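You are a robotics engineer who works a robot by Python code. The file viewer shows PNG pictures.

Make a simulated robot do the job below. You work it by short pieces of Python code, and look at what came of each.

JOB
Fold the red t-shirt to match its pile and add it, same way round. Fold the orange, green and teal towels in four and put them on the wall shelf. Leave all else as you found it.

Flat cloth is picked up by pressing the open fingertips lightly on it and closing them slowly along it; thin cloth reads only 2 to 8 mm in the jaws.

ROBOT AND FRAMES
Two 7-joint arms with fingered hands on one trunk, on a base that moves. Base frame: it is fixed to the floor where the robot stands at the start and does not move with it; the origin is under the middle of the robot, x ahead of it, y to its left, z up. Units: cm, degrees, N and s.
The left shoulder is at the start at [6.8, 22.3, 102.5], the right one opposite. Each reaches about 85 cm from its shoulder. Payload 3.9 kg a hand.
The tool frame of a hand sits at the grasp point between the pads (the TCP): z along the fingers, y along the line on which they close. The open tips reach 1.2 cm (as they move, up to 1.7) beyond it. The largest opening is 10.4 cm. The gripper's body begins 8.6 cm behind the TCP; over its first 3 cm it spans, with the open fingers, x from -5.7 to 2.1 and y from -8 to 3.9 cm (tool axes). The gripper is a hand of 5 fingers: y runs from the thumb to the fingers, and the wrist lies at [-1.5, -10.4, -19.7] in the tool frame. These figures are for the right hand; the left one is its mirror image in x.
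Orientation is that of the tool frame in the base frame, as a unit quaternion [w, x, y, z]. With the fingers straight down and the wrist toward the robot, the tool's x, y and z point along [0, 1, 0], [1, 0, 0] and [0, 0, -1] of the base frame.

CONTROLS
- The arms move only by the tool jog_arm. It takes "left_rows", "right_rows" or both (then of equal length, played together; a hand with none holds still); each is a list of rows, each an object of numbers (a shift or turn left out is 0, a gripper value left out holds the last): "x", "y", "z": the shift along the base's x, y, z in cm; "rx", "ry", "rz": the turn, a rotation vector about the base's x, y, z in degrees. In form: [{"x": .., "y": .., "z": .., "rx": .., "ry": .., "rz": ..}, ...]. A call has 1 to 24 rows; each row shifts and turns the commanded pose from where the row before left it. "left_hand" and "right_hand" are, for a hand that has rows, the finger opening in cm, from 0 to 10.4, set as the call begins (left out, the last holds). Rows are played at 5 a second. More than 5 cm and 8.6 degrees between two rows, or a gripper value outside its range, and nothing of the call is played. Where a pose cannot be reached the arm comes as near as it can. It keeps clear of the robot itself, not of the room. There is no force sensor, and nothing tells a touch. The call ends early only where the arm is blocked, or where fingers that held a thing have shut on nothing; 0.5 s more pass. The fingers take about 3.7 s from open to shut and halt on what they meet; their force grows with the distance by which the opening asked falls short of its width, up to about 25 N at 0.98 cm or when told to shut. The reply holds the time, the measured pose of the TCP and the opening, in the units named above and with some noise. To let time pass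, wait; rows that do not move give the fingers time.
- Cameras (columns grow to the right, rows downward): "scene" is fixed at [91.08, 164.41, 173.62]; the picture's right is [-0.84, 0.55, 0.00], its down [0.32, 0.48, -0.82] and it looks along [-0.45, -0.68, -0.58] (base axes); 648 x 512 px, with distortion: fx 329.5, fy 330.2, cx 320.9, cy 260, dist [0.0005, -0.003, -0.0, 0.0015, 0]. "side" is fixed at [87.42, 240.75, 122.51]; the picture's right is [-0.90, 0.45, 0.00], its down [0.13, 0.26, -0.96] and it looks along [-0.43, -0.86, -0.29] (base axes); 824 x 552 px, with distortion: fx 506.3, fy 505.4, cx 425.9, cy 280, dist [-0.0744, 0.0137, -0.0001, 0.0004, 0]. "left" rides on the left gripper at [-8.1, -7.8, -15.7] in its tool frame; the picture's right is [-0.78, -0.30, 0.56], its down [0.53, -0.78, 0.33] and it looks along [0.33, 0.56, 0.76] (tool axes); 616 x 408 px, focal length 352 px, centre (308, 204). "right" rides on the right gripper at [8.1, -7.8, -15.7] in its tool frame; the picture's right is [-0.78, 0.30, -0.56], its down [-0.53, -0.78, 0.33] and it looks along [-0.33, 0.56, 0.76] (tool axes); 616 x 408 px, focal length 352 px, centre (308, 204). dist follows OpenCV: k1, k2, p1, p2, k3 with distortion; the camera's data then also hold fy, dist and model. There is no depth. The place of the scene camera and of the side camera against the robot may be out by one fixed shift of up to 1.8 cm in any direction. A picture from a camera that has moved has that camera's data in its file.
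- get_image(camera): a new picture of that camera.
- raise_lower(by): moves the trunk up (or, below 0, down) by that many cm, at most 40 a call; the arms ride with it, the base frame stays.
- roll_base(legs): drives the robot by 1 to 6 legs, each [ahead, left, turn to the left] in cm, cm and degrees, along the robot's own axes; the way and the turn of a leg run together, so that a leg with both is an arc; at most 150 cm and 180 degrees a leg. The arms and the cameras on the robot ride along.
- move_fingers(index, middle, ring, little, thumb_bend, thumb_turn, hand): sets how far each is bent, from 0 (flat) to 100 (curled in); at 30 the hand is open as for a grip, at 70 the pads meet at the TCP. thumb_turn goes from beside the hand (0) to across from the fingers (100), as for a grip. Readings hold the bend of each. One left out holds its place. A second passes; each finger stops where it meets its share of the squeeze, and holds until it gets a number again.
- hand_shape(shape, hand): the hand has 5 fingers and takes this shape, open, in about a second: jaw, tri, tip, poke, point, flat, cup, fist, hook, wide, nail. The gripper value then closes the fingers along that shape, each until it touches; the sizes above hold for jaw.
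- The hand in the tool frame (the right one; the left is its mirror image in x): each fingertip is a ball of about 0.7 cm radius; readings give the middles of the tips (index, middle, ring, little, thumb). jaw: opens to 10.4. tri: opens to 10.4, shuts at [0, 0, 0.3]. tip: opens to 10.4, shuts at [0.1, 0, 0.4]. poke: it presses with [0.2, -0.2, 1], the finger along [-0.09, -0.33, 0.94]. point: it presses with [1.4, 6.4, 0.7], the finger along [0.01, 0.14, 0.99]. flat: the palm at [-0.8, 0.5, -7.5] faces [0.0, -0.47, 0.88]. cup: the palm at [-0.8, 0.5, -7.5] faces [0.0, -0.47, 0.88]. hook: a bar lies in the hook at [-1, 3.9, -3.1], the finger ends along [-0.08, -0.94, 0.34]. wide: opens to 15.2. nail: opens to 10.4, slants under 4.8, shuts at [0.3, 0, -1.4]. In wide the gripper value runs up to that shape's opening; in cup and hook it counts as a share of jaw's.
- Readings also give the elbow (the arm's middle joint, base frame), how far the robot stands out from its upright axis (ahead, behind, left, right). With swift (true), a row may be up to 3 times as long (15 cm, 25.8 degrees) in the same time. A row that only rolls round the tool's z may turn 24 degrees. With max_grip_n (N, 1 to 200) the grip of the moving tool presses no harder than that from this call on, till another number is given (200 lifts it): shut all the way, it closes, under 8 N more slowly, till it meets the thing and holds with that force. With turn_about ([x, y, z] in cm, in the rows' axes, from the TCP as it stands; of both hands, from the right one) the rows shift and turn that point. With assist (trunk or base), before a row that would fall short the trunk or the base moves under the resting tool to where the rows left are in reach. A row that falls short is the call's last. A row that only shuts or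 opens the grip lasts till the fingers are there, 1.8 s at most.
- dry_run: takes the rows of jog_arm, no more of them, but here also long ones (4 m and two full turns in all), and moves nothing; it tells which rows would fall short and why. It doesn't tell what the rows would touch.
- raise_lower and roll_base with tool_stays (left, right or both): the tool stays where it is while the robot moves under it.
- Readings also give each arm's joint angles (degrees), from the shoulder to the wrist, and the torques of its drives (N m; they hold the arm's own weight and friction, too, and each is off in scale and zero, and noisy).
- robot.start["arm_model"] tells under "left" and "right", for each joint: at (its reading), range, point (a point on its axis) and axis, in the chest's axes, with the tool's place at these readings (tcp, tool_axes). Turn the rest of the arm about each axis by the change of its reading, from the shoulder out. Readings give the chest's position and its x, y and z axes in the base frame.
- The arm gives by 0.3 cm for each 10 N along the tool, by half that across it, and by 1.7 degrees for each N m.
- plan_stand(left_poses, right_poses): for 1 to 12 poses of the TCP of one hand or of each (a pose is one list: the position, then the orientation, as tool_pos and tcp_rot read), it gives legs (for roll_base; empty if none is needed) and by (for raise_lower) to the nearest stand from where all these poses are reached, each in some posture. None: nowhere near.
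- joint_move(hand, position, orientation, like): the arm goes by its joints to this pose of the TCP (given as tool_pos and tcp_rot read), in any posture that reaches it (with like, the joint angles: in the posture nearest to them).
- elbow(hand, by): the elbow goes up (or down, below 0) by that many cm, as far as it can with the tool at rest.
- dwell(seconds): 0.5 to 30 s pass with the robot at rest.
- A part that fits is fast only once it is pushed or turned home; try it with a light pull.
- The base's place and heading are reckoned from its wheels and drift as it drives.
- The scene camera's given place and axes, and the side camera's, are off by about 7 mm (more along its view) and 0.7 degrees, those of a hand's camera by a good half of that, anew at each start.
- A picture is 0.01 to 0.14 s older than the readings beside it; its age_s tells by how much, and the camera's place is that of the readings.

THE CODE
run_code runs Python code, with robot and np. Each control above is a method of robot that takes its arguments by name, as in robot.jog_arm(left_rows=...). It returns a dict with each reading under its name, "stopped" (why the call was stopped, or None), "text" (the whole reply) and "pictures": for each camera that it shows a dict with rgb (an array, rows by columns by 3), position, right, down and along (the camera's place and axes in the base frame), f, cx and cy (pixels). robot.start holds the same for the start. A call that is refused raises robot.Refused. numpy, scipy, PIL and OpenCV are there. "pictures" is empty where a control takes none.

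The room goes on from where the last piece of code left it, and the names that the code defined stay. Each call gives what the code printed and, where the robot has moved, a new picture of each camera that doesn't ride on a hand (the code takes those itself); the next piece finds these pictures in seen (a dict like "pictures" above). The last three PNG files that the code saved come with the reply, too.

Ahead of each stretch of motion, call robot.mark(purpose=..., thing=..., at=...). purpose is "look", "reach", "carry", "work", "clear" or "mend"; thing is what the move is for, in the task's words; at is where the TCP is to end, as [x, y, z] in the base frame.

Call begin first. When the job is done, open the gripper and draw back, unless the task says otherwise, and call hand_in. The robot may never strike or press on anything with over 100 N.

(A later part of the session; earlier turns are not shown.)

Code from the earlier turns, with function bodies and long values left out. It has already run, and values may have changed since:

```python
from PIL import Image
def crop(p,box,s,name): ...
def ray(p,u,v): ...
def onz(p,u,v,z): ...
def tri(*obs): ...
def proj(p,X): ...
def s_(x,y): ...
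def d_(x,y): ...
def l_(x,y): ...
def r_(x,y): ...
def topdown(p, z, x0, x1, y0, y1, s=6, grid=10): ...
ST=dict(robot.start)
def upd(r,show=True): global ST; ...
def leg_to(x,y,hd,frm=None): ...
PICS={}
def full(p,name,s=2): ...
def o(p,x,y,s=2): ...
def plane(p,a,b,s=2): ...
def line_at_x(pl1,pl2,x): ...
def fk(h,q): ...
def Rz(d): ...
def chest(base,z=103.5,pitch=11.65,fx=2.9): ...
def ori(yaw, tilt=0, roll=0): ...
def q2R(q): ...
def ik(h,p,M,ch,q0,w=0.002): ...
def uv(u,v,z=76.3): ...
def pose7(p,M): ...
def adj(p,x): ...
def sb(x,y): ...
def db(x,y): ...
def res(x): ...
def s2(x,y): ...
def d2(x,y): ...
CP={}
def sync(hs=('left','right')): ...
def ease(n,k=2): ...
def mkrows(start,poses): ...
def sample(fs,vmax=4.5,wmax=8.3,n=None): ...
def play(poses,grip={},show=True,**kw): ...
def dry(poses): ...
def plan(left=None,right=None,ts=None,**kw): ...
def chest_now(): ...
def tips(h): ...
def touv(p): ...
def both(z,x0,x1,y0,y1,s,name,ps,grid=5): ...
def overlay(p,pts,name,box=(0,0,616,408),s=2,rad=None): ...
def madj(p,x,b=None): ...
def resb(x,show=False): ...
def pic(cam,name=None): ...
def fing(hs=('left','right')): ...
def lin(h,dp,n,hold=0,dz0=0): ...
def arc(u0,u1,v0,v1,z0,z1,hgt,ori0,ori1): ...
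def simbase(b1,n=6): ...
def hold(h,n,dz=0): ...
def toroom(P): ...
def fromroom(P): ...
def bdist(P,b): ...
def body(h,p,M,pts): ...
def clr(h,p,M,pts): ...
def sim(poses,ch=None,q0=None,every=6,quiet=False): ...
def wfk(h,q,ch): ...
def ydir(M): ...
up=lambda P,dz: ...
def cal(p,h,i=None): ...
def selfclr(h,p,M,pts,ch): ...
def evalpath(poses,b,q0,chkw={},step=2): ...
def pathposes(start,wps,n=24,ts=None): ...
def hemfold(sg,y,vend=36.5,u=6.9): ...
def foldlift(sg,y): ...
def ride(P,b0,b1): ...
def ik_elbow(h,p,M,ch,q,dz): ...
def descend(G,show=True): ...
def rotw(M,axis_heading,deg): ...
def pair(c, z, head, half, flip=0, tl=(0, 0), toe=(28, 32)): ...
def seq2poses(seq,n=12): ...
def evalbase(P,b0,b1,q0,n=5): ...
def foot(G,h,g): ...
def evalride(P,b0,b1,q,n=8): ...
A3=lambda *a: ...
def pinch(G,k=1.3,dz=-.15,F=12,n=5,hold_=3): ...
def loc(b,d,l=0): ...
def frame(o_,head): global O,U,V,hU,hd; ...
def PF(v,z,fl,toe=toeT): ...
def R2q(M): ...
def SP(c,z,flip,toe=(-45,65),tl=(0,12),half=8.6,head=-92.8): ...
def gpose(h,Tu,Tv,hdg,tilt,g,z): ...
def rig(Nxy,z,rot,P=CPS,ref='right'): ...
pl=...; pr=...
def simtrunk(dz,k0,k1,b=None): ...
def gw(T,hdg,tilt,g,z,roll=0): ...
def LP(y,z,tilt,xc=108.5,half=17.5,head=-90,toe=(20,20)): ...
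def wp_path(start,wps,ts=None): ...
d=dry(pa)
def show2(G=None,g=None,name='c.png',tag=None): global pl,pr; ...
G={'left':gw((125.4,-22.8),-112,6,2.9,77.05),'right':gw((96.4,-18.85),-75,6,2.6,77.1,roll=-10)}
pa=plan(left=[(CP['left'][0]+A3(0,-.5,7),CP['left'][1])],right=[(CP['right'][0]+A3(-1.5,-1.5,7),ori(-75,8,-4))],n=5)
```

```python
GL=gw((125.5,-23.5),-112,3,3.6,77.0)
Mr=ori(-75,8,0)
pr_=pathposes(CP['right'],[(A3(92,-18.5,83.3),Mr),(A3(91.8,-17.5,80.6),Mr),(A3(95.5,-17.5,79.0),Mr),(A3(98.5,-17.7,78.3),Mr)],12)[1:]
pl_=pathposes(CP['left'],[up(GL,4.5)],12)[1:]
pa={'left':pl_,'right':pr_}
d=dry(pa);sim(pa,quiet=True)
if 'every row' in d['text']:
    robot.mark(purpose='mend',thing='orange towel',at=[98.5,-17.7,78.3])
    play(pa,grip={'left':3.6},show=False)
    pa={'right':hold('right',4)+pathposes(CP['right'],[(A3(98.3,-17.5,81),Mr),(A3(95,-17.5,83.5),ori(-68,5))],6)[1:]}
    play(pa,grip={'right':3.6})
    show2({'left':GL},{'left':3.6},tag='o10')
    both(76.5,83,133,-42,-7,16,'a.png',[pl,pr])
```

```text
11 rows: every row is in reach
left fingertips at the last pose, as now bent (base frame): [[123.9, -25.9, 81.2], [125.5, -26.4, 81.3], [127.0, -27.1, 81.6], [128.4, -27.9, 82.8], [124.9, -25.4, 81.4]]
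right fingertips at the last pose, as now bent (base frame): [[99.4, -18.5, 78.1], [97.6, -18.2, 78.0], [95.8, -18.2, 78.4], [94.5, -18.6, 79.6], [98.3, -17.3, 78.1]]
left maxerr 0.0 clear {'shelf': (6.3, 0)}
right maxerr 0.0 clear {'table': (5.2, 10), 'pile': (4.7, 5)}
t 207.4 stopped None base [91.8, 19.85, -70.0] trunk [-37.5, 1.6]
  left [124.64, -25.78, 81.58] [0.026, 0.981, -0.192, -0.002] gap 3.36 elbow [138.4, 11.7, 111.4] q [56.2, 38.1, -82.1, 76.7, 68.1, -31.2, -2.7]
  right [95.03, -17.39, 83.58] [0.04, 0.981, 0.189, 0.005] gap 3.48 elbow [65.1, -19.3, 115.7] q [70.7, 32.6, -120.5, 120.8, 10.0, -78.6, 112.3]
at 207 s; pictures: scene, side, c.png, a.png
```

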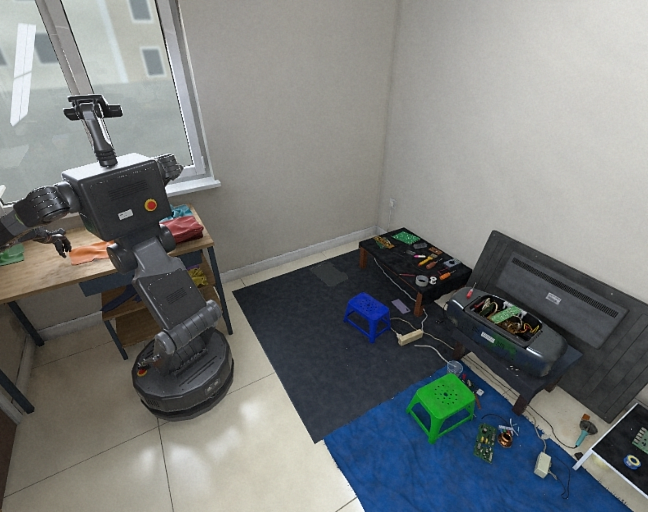

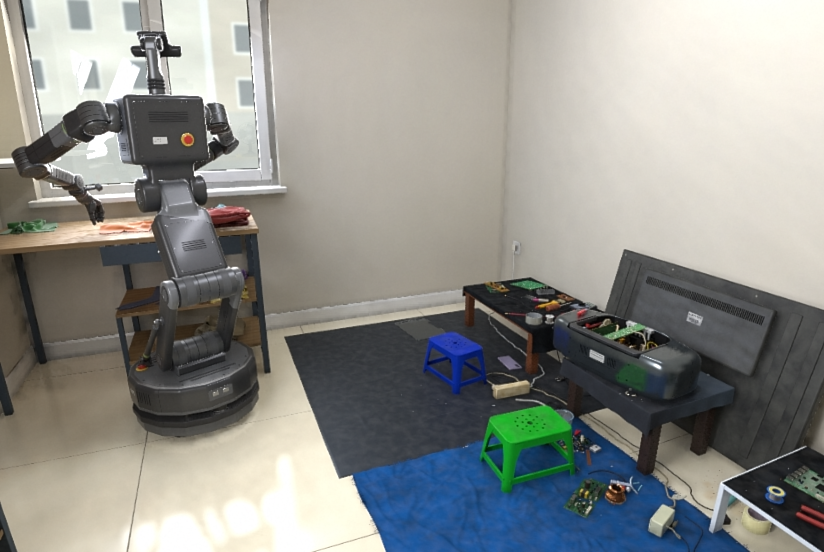

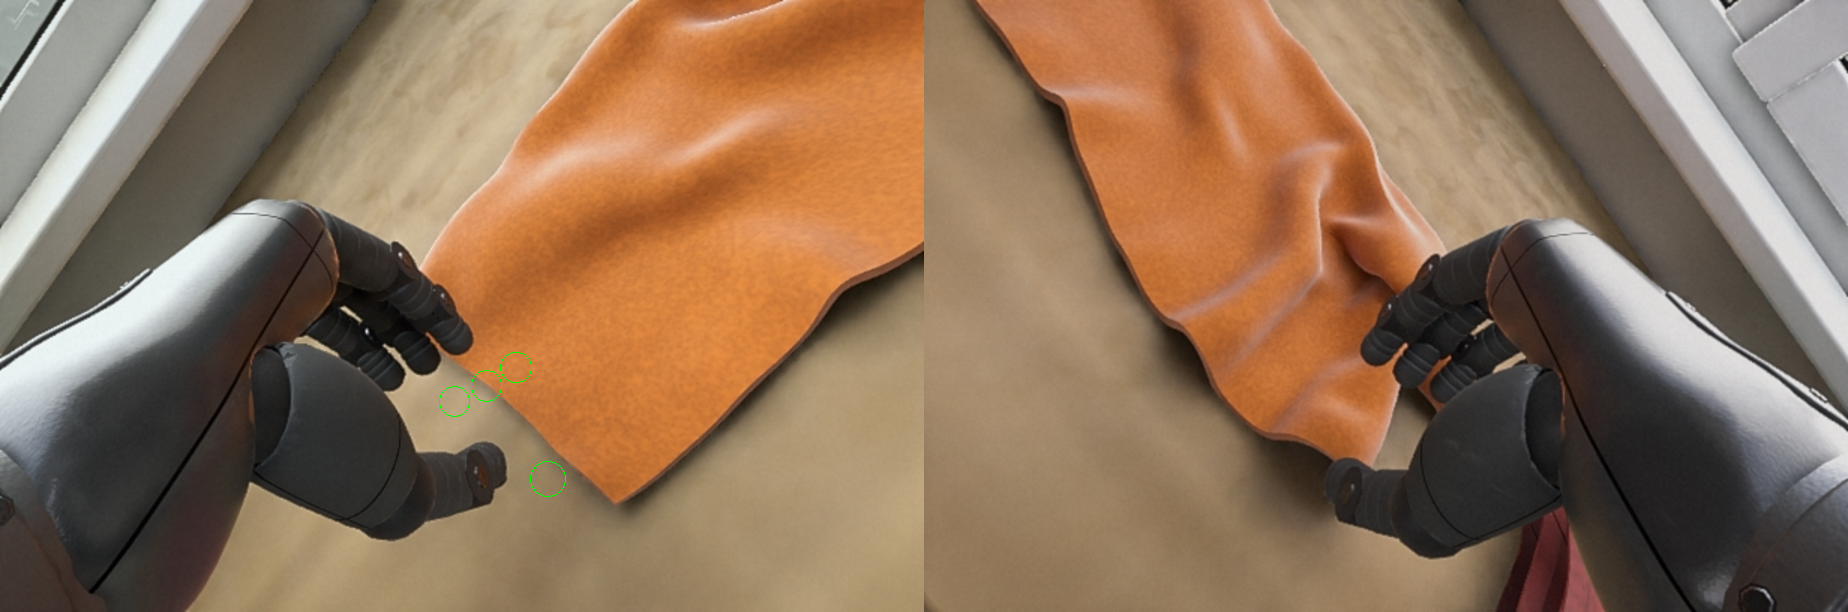

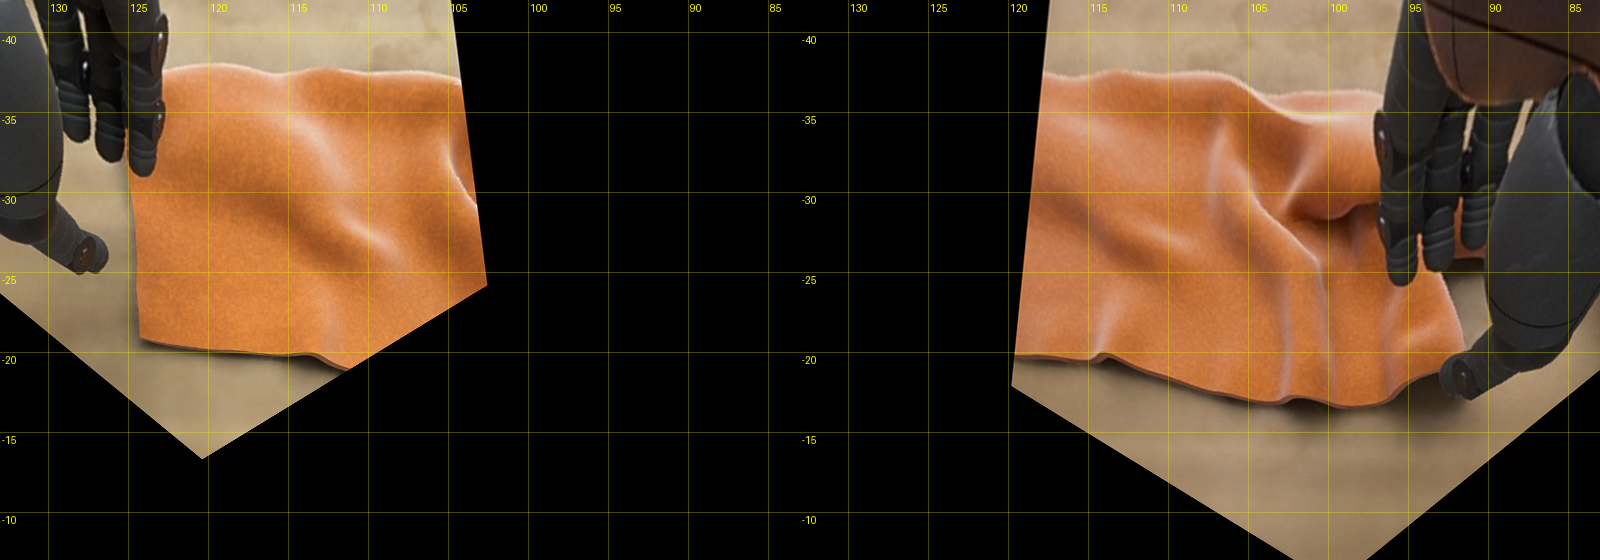

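```python
gg={'left':3.6,'right':3.6}
G={'left':gw((123.0,-19.8),-112,3,3.6,77.0),'right':gw((92.0,-18.3),-55,3,3.6,77.0)}
pa={h:pathposes(CP[h],[up(G[h],3.0),up(G[h],1.0)],7)[1:]+[up(G[h],.4),G[h],G[h]] for h in G}
d=dry(pa);sim(pa,quiet=True)
if 'every row' in d['text']:
    robot.mark(purpose='mend',thing='orange towel',at=G['right'][0].tolist())
    play(pa,show=False);fing()
    show2(name='a.png')
    pinch(G,k={'left':1.3,'right':1.3},dz=-.15,F=12,n=6)
    show2(name='b.png')
    pa=plan(left=[(CP['left'][0]+A3(0.5,-1,7),CP['left'][1])],right=[(CP['right'][0]+A3(-1.0,-1,7),CP['right'][1])],n=5)
    play(pa)
    show2(tag='o11')
```

```text
9 rows: every row is in reach
left fingertips at the last pose, as now bent (base frame): [[120.6, -24.2, 76.8], [122.2, -24.8, 76.8], [123.7, -25.4, 77.2], [125.1, -26.2, 78.5], [123.1, -19.7, 76.6]]
right fingertips at the last pose, as now bent (base frame): [[95.4, -22.0, 76.8], [94.0, -23.0, 76.8], [92.8, -23.9, 77.2], [91.5, -25.0, 78.4], [92.0, -18.2, 76.7]]
left maxerr 0.0 clear {'shelf': (7.5, 0), 'table': (3.7, 8)}
right maxerr 0.0 clear {'table': (3.7, 8), 'pile': (5.2, 8)}
left cmd [122.06 -22.12  77.  ] meas [122.02, -22.12, 77.36] gap 3.66 [[-0.61, 2.44, 0.41], [1.06, 2.47, 0.38], [2.73, 2.52, -0.01], [4.31, 2.82, -1.26], [-0.02, -2.62, 0.27]] [57.0, 56.0, 56.0, 56.0, 56.0, 100.0] [12.44, 0.46, 3.32, 0.8, -0.13, 0.11, 0.34]
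right cmd [ 93.43 -20.35  77.  ] meas [93.47, -20.3, 77.45] gap 3.6 [[0.63, 2.49, 0.35], [-1.1, 2.5, 0.39], [-2.76, 2.51, 0.09], [-4.28, 2.71, -1.19], [-0.07, -2.65, 0.3]] [56.0, 57.0, 56.0, 56.0, 56.0, 100.0] [8.99, 0.96, 3.21, 1.73, 0.12, 0.17, -0.06]
left cmd [121.58 -23.32  76.85] meas [121.57, -23.37, 77.44] gap 0.0 [[-0.63, 0.48, 0.43], [1.11, 0.49, 0.45], [2.77, -0.05, -0.01], [4.3, 0.32, -1.24], [0.05, -1.13, 0.33]] [69.0, 70.0, 72.0, 72.0, 70.0, 100.0] [11.0, 0.76, 2.31, 0.91, 0.14, -0.35, 0.33]
right cmd [ 94.18 -21.41  76.85] meas [94.33, -21.34, 77.47] gap 0.12 [[0.79, 0.26, 0.45], [-1.11, 0.76, 0.28], [-2.69, -0.07, 0.15], [-4.29, 0.19, -1.16], [-0.03, -1.45, 0.31]] [70.0, 70.0, 72.0, 72.0, 66.0, 100.0] [7.4, 2.26, 1.95, 1.07, 0.37, -0.12, -0.05]
t 213.5 stopped None base [91.8, 19.84, -70.0] trunk [-37.5, 1.6]
  left [122.03, -24.25, 83.93] [0.026, 0.981, -0.192, -0.002] gap 0.0 elbow [139.1, 12.8, 111.5] q [55.3, 40.3, -79.8, 86.2, 58.7, -35.9, 7.8]
  right [93.15, -22.33, 83.96] [0.024, 0.953, 0.301, 0.007] gap 0.04 elbow [60.2, -18.9, 119.3] q [76.8, 42.0, -122.0, 116.3, 12.0, -55.4, 97.2]
at 214 s; pictures: scene, side, a.png, b.png, c.png
```

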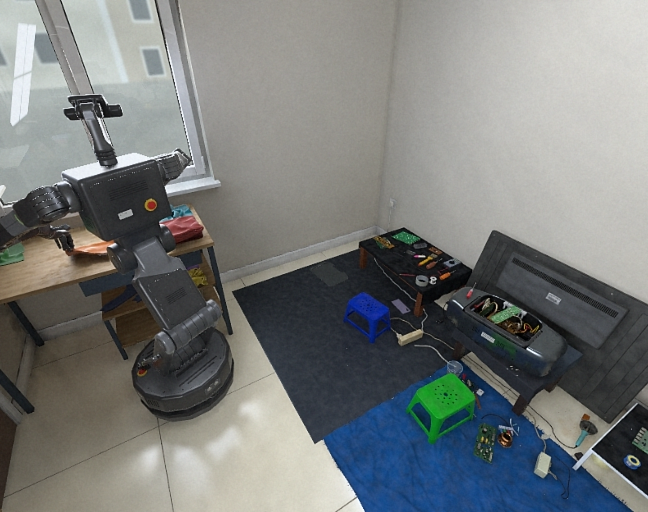

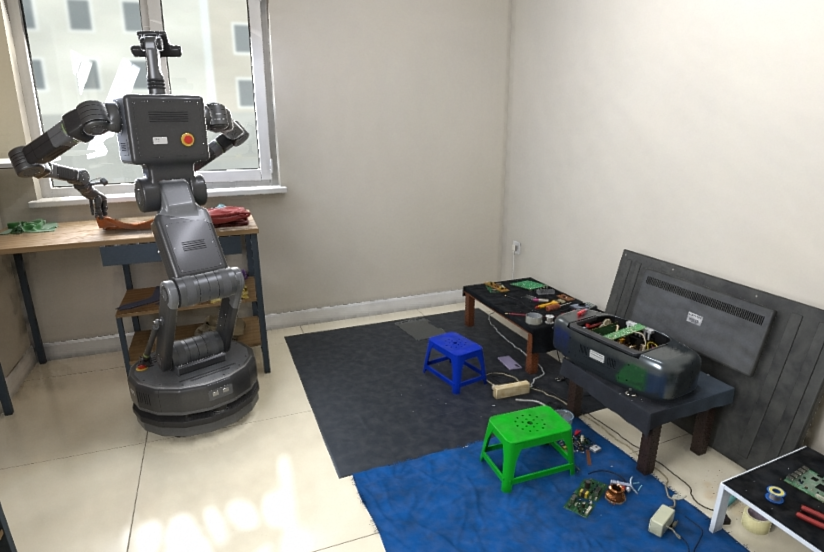

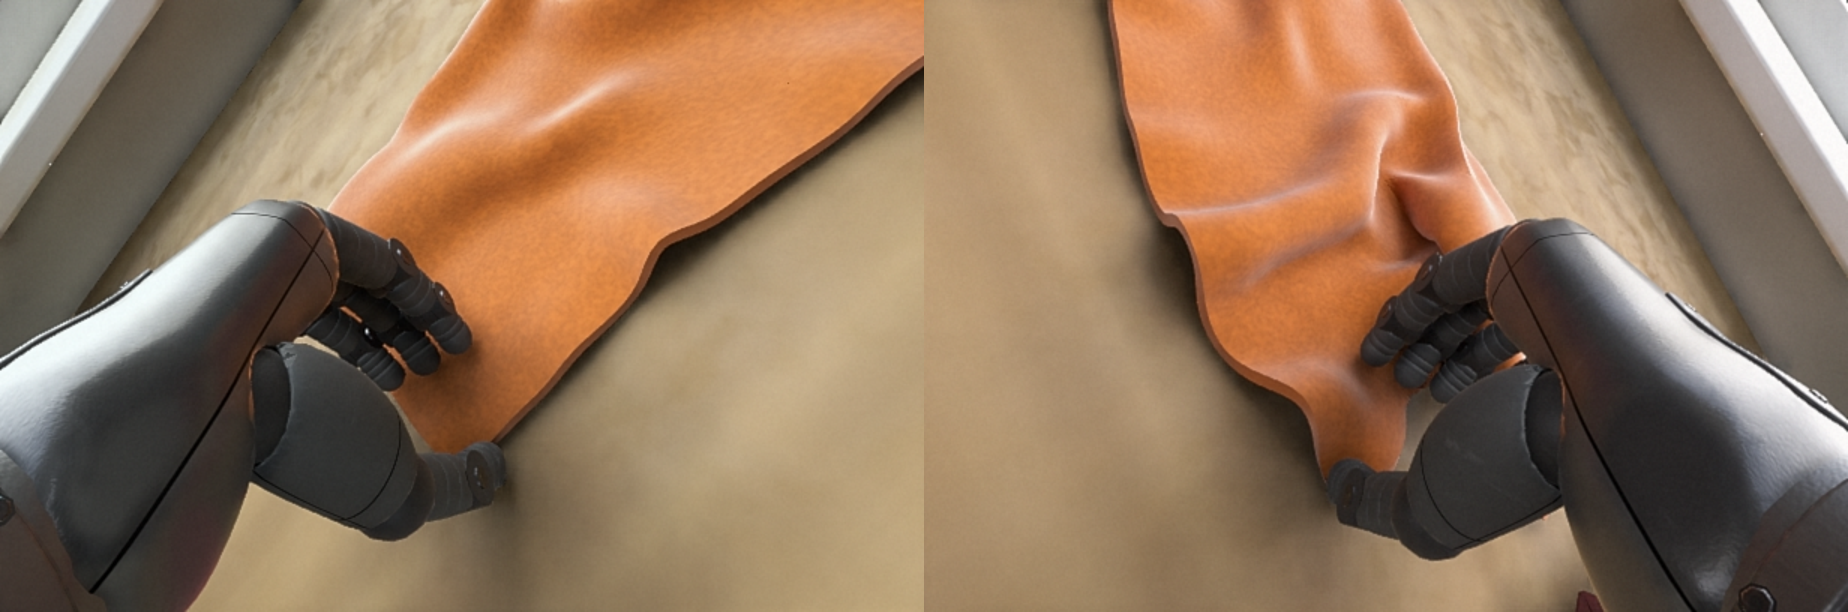

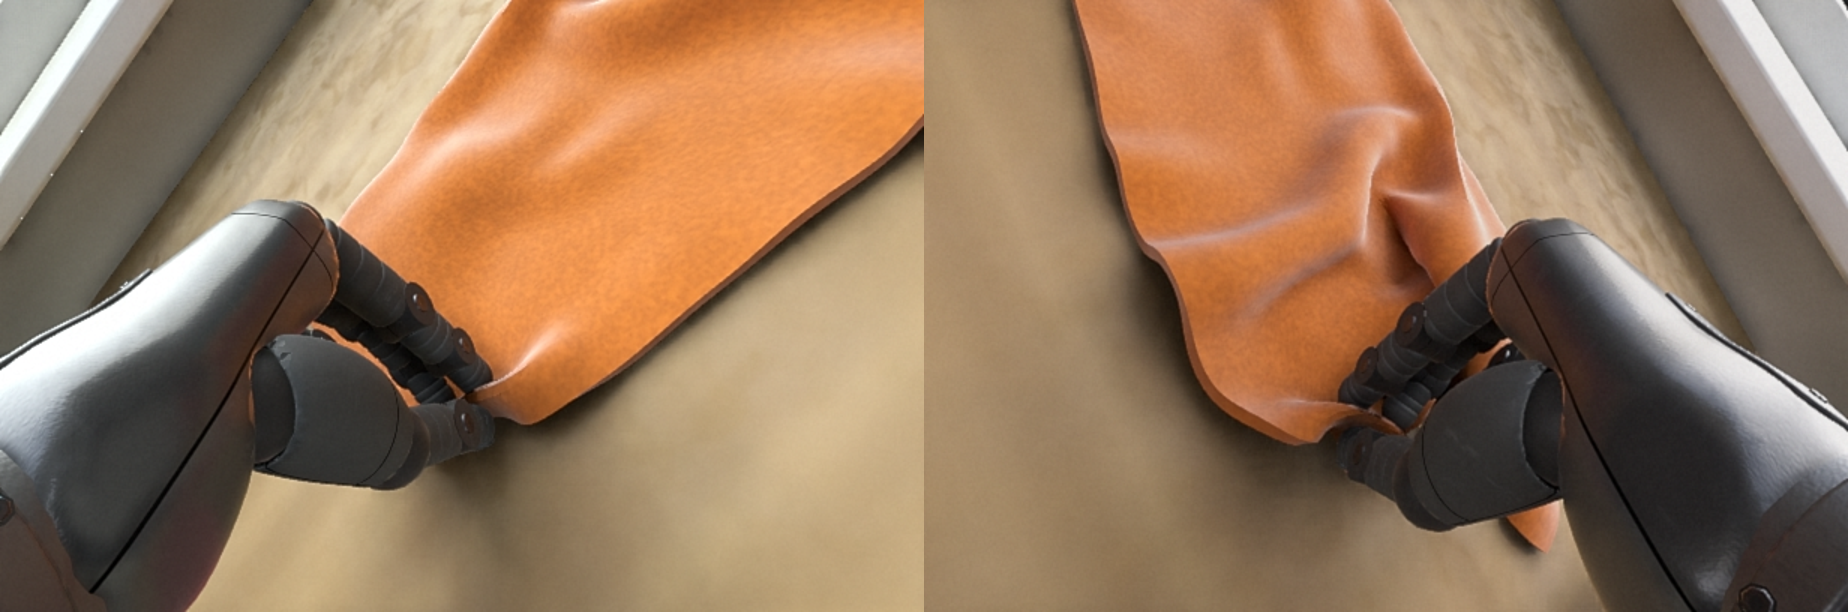

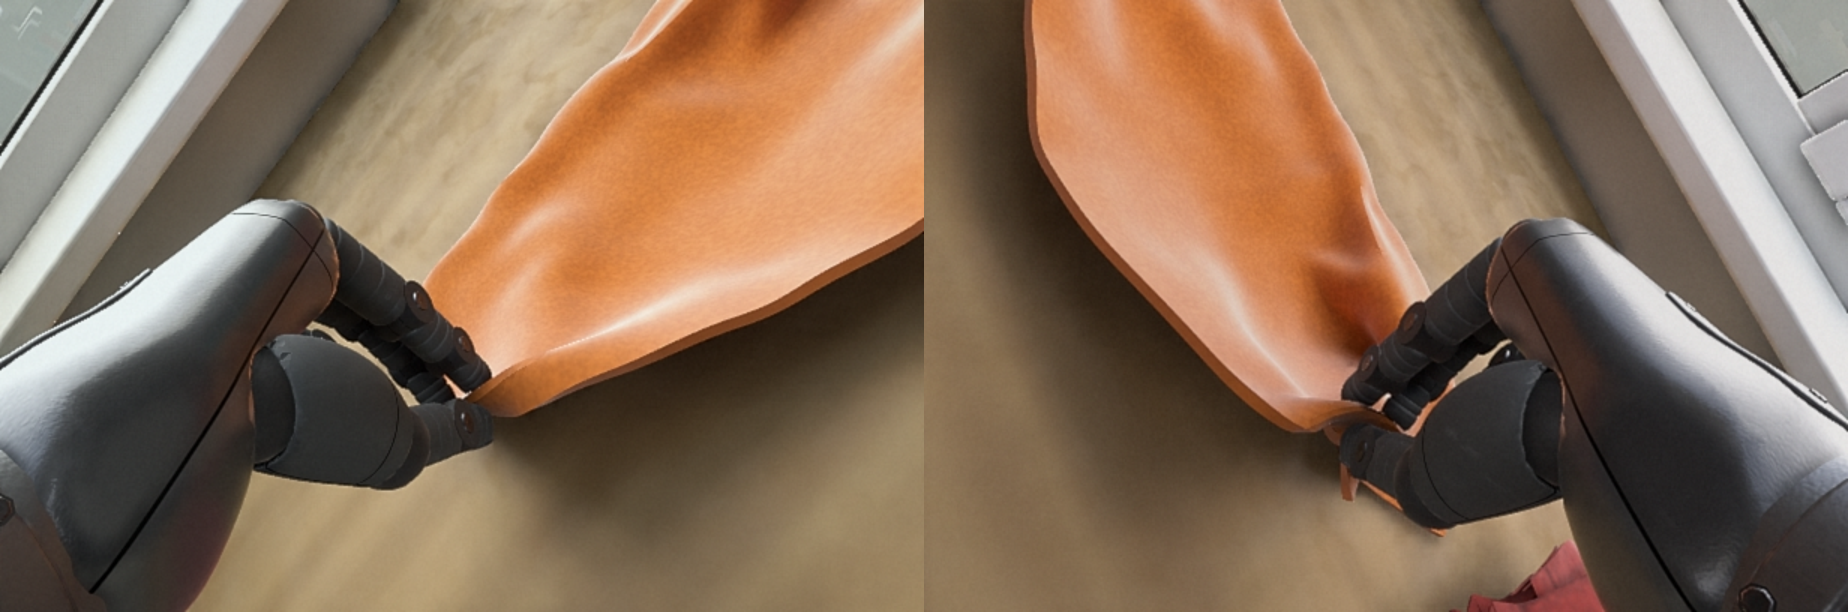

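```python
def LP(y,z,tilt,xc=108.5,half=17.2,head=-90,toe=(18,25)): return pair((xc,y),z,head,half,-tilt,(0,0),toe)
seq=[LP(-24.5,94,6,half=16.3),LP(-25,106,8)]
pa=plan(left=[s['left'] for s in seq],right=[s['right'] for s in seq],vmax=3.5)
d=dry(pa);sim(pa,quiet=True)
if 'every row' in d['text']:
    robot.mark(purpose='work',thing='orange towel',at=seq[-1]['right'][0].tolist())
    play(pa)
    show2(tag='o12');pd=pic('side');ps=pic('scene')
    crop(pd,(60,140,220,250),6,'b.png');crop(ps,(20,170,200,280),6,'a.png')
```

```text
9 rows: every row is in reach
left fingertips at the last pose, as now bent (base frame): [[124.9, -25.4, 105.6], [126.6, -25.9, 105.7], [128.4, -25.8, 106.2], [129.8, -26.3, 107.5], [126.1, -24.1, 105.5]]
right fingertips at the last pose, as now bent (base frame): [[92.2, -25.1, 105.6], [90.5, -25.9, 105.9], [88.9, -26.1, 106.1], [87.5, -26.7, 107.6], [90.8, -23.8, 105.6]]
left maxerr 0.0 clear {'shelf': (7.1, 2)}
right maxerr 0.0 clear {}
t 215.9 stopped None base [91.81, 19.85, -70.0] trunk [-37.5, 1.6]
  left [125.45, -24.92, 106.17] [0.069, 0.985, -0.16, 0.009] gap 0.0 elbow [143.2, 14.4, 120.6] q [74.1, 50.5, -71.5, 102.1, 69.7, -54.6, 13.1]
  right [91.44, -24.86, 106.18] [0.065, 0.974, 0.214, -0.015] gap 0.0 elbow [56.4, -17.6, 131.5] q [105.3, 49.6, -110.5, 133.8, 45.6, -74.5, 88.2]
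at 217 s; pictures: scene, side, c.png, b.png, a.png
```

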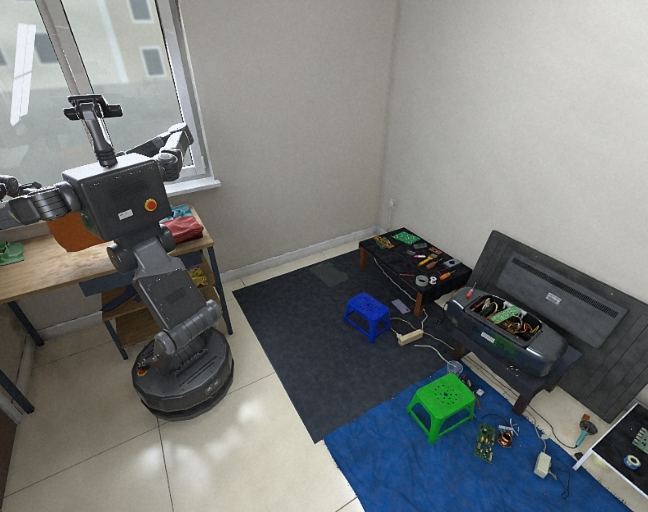

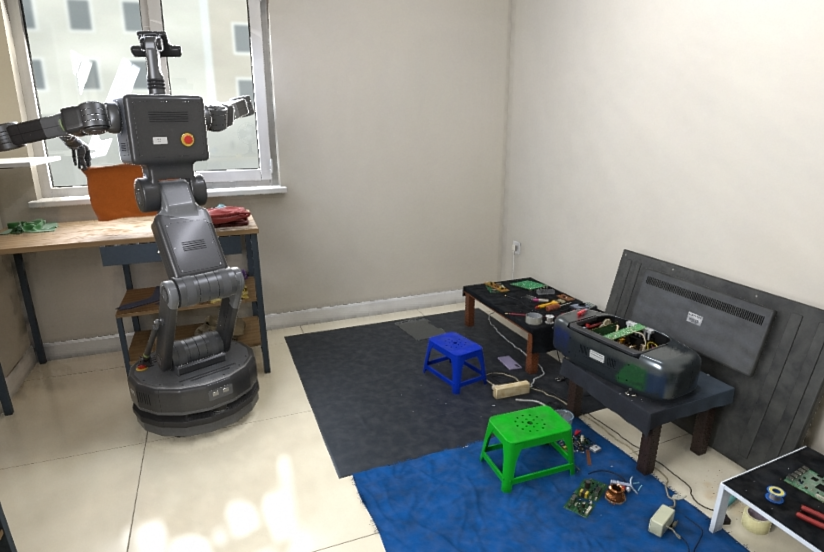

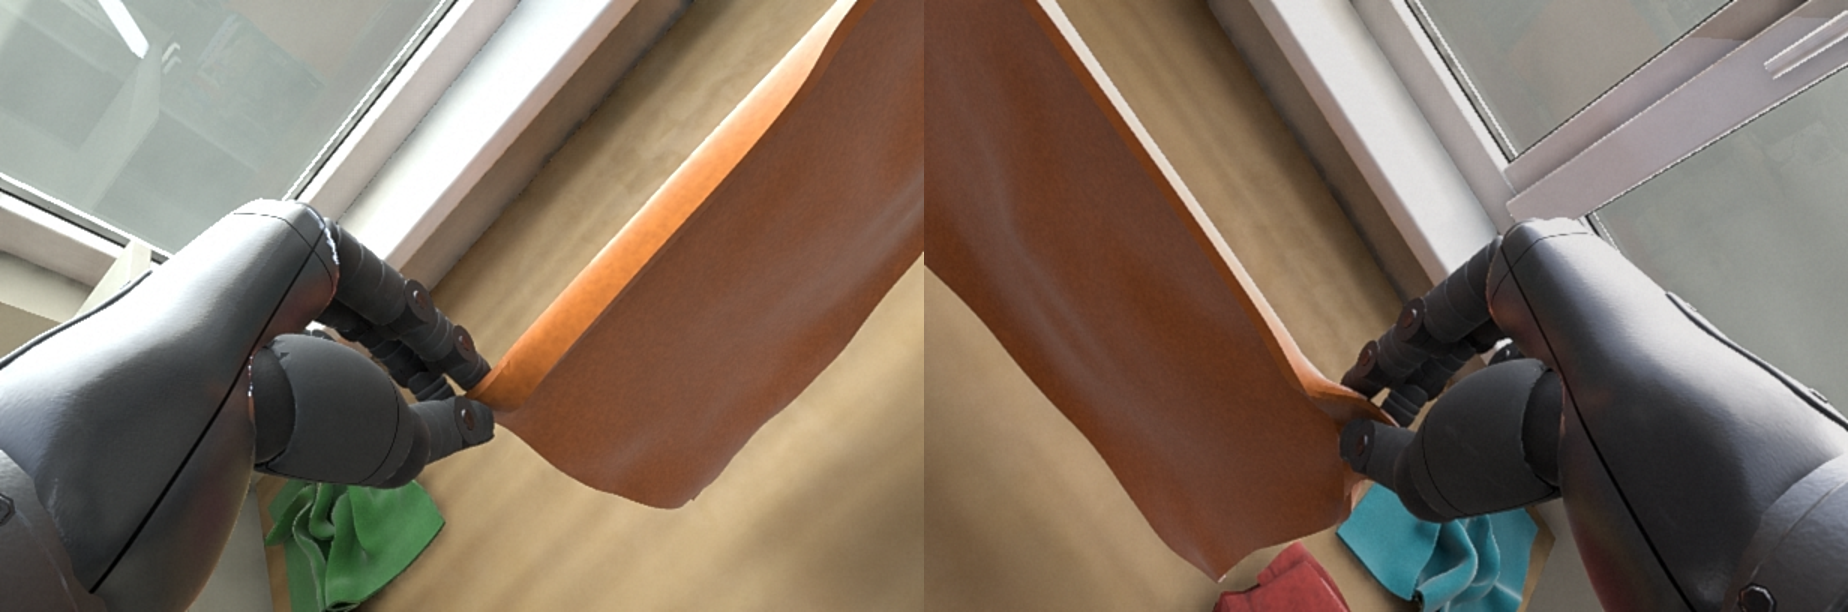

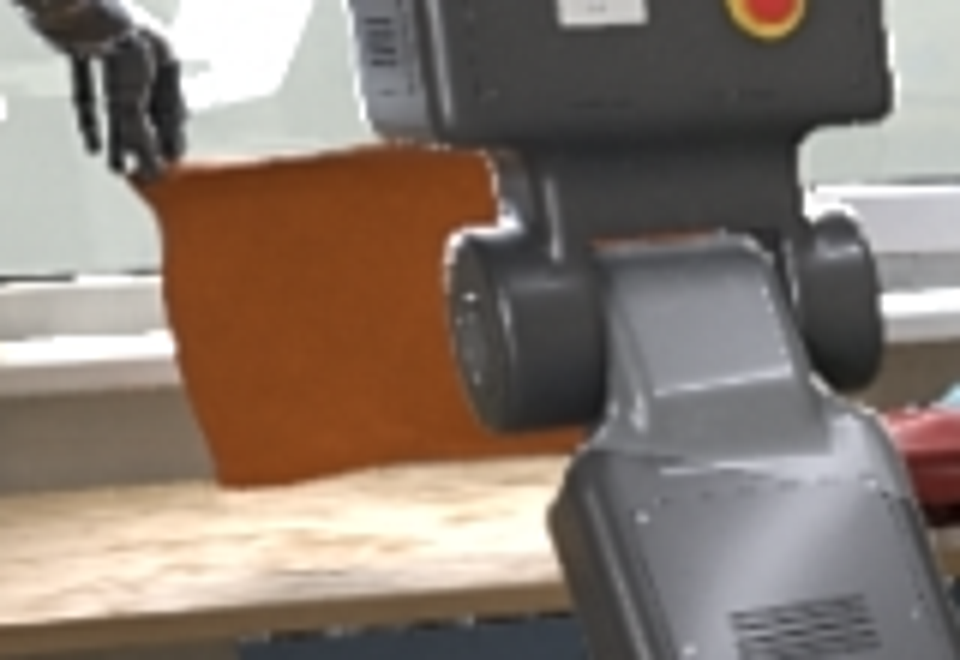

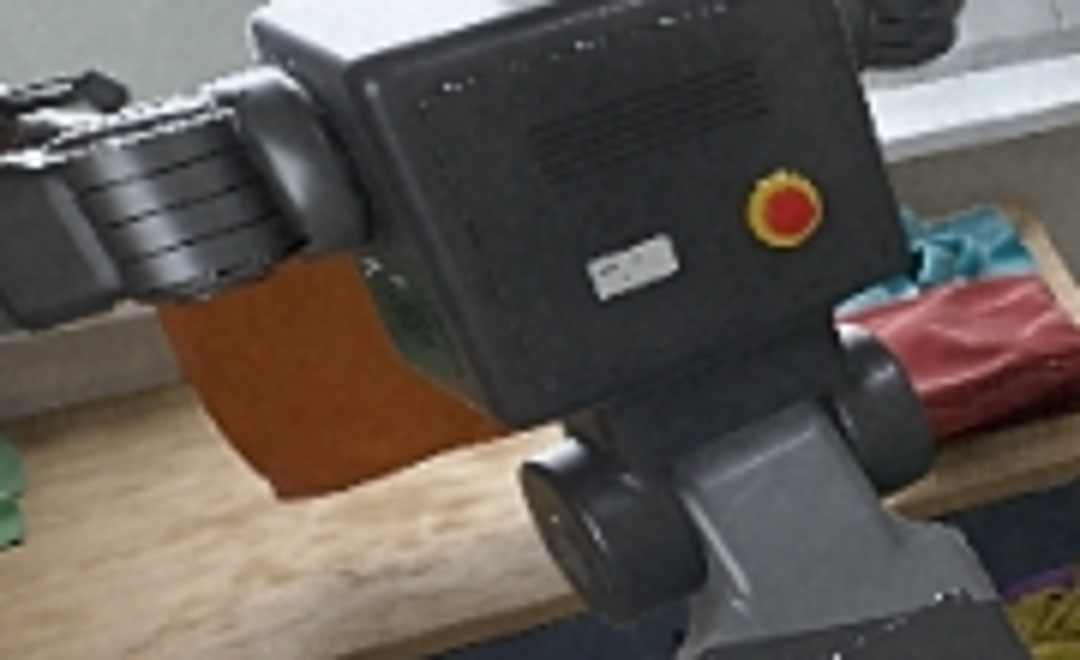

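```python
print(tri((pd,96.2,220.7),(ps,65.7,252.3),o(pl,694,500,1.5)))
print(tri((pd,96.2,220.7),(ps,65.7,252.3)))
for z in (80,81):print(onz(*o(pr,1221-924,582,1.5),z),onz(*o(pl,694,500,1.5),z))
crop(pl,(300,240,520,370),5,'a.png');crop(pr,(130,240,350,400),5,'b.png')
```

```text
(array([124.7, -25.2,  80.7]), [0.16, 0.4, 0.37])
(array([124.7, -26.4,  80.4]), [0.16, 0.16])
[ 83.74668211 -26.0824564   80.        ] [125.12187269 -25.32610611  80.        ]
[ 84.04003851 -25.74507793  81.        ] [124.99894517 -25.01127752  81.        ]
at 217 s; pictures: a.png, b.png
```

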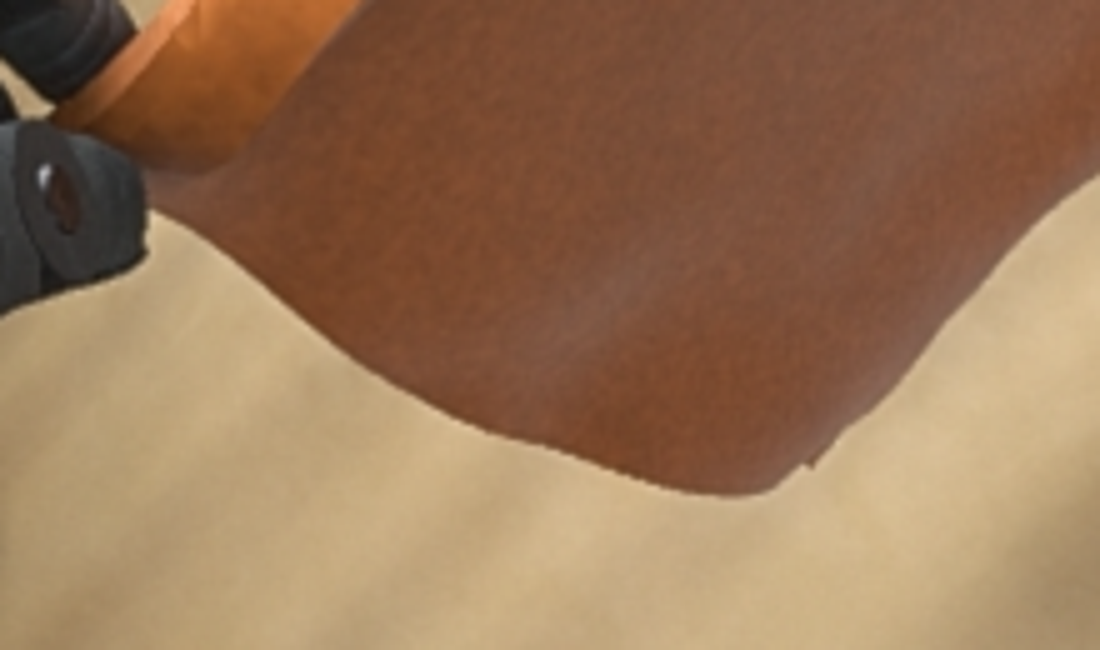

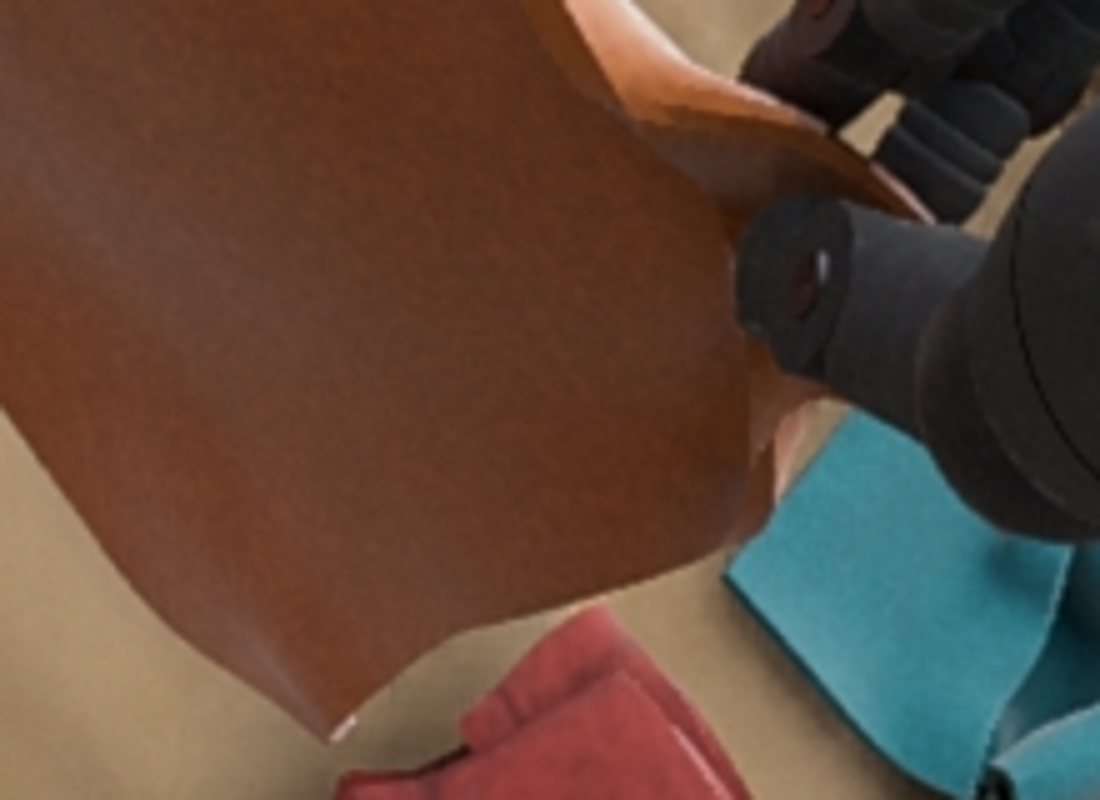

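```python
def LP(y,z,tilt,xc=110.5,half=17.1,head=-90,toe=(18,25)): return pair((xc,y),z,head,half,-tilt,(0,0),toe)
seq=[LP(-23.5,103,8),LP(-25.5,99.8,9),LP(-32,94,12),LP(-38.5,88.8,14),LP(-34.5,87.3,10)]
pa=plan(left=[s['left'] for s in seq],right=[s['right'] for s in seq],vmax=2.6)
d=dry(pa);sim(pa,every=3)
```

```text
16 rows: every row is in reach
left fingertips at the last pose, as now bent (base frame): [[126.8, -34.9, 86.9], [128.5, -35.4, 87.0], [130.3, -35.3, 87.5], [131.7, -35.8, 88.8], [127.8, -33.7, 86.8]]
right fingertips at the last pose, as now bent (base frame): [[94.4, -34.8, 86.9], [92.6, -35.4, 87.2], [91.0, -35.6, 87.5], [89.6, -36.2, 88.9], [92.9, -33.5, 86.9]]
  l 0 [126. -25. 106.] q [ 74.  52. -72. 102.  69. -54.  13.] err 0.0 elb [143.  15. 120.] wr [131. -12. 124.]
  l 3 [128. -24. 101.] q [ 69.  53. -73. 100.  67. -48.  10.] err 0.0 elb [144.  16. 119.] wr [132. -12. 119.]
  l 6 [128. -29.  97.] q [ 66.  45. -75.  89.  65. -40.   6.] err 0.0 elb [142.  13. 116.] wr [132. -16. 114.]
  l 9 [128. -34.  92.] q [ 64.  36. -75.  72.  69. -34.  -3.] err 0.0 elb [138.   9. 114.] wr [132. -21. 110.]
  l 12 [128. -38.  89.] q [ 63.  25. -74.  54.  78. -29. -19.] err 0.0 elb [134.   5. 112.] wr [132. -25. 106.]
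  l 15 [128. -34.  87.] q [ 61.  31. -76.  63.  73. -31. -10.] err 0.0 elb [136.   7. 112.] wr [132. -22. 105.]
left maxerr 0.0 clear {'shelf': (4.2, 8)}
  r 0 [ 92. -25. 106.] q [ 105.   49. -111.  134.   44.  -75.   89.] err 0.0 elb [ 57. -18. 131.] wr [ 86. -13. 124.]
  r 3 [ 93. -24. 101.] q [  98.   44. -114.  132.   35.  -75.   95.] err 0.0 elb [ 60. -19. 129.] wr [ 88. -13. 119.]
  r 6 [ 93. -29.  97.] q [  92.   44. -117.  122.   27.  -68.   94.] err 0.0 elb [ 60. -20. 126.] wr [ 88. -17. 114.]
  r 9 [ 93. -34.  92.] q [  88.   42. -118.  110.   21.  -59.   94.] err 0.0 elb [ 61. -20. 124.] wr [ 88. -21. 110.]
  r 12 [ 93. -38.  89.] q [  83.   39. -118.   97.   18.  -51.   94.] err 0.0 elb [ 62. -20. 122.] wr [ 88. -25. 106.]
  r 15 [ 93. -34.  87.] q [  82.   39. -119.  102.   19.  -54.   95.] err 0.0 elb [ 62. -20. 121.] wr [ 88. -22. 105.]
right maxerr 0.0 clear {}
at 220 s; pictures: scene, side
```

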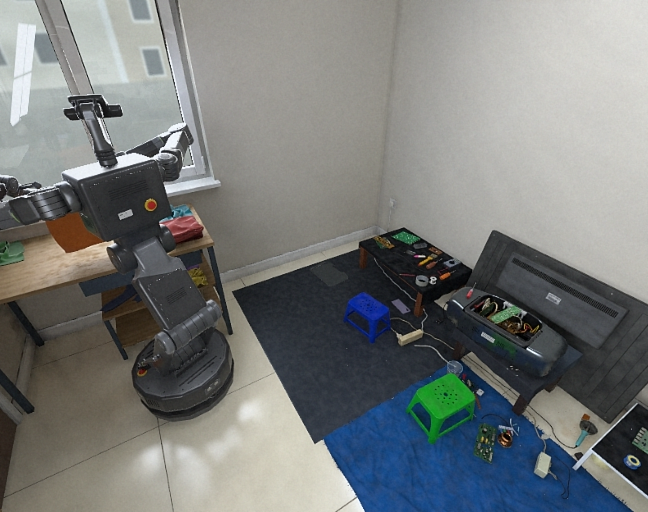

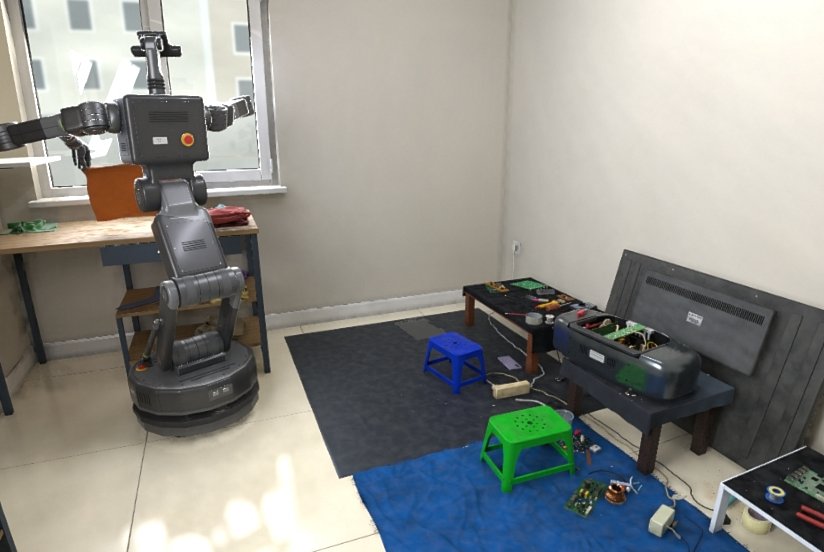

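```python
robot.mark(purpose='work',thing='orange towel',at=seq[-1]['right'][0].tolist())
play(pa)
show2(tag='o13')
both(76.5,80,135,-45,-12,14,'a.png',[pl,pr])
```

```text
t 223.5 stopped None base [91.81, 19.85, -70.0] trunk [-37.5, 1.6]
  left [127.38, -34.52, 87.5] [0.087, 0.984, -0.156, 0.012] gap 0.0 elbow [136.2, 7.6, 112.4] q [60.9, 31.1, -75.5, 63.8, 72.8, -31.5, -10.2]
  right [93.59, -34.49, 87.56] [0.085, 0.973, 0.213, -0.021] gap 0.0 elbow [62.3, -20.1, 121.8] q [82.9, 38.5, -119.5, 102.7, 19.2, -55.0, 96.1]
at 224 s; pictures: scene, side, c.png, a.png
```

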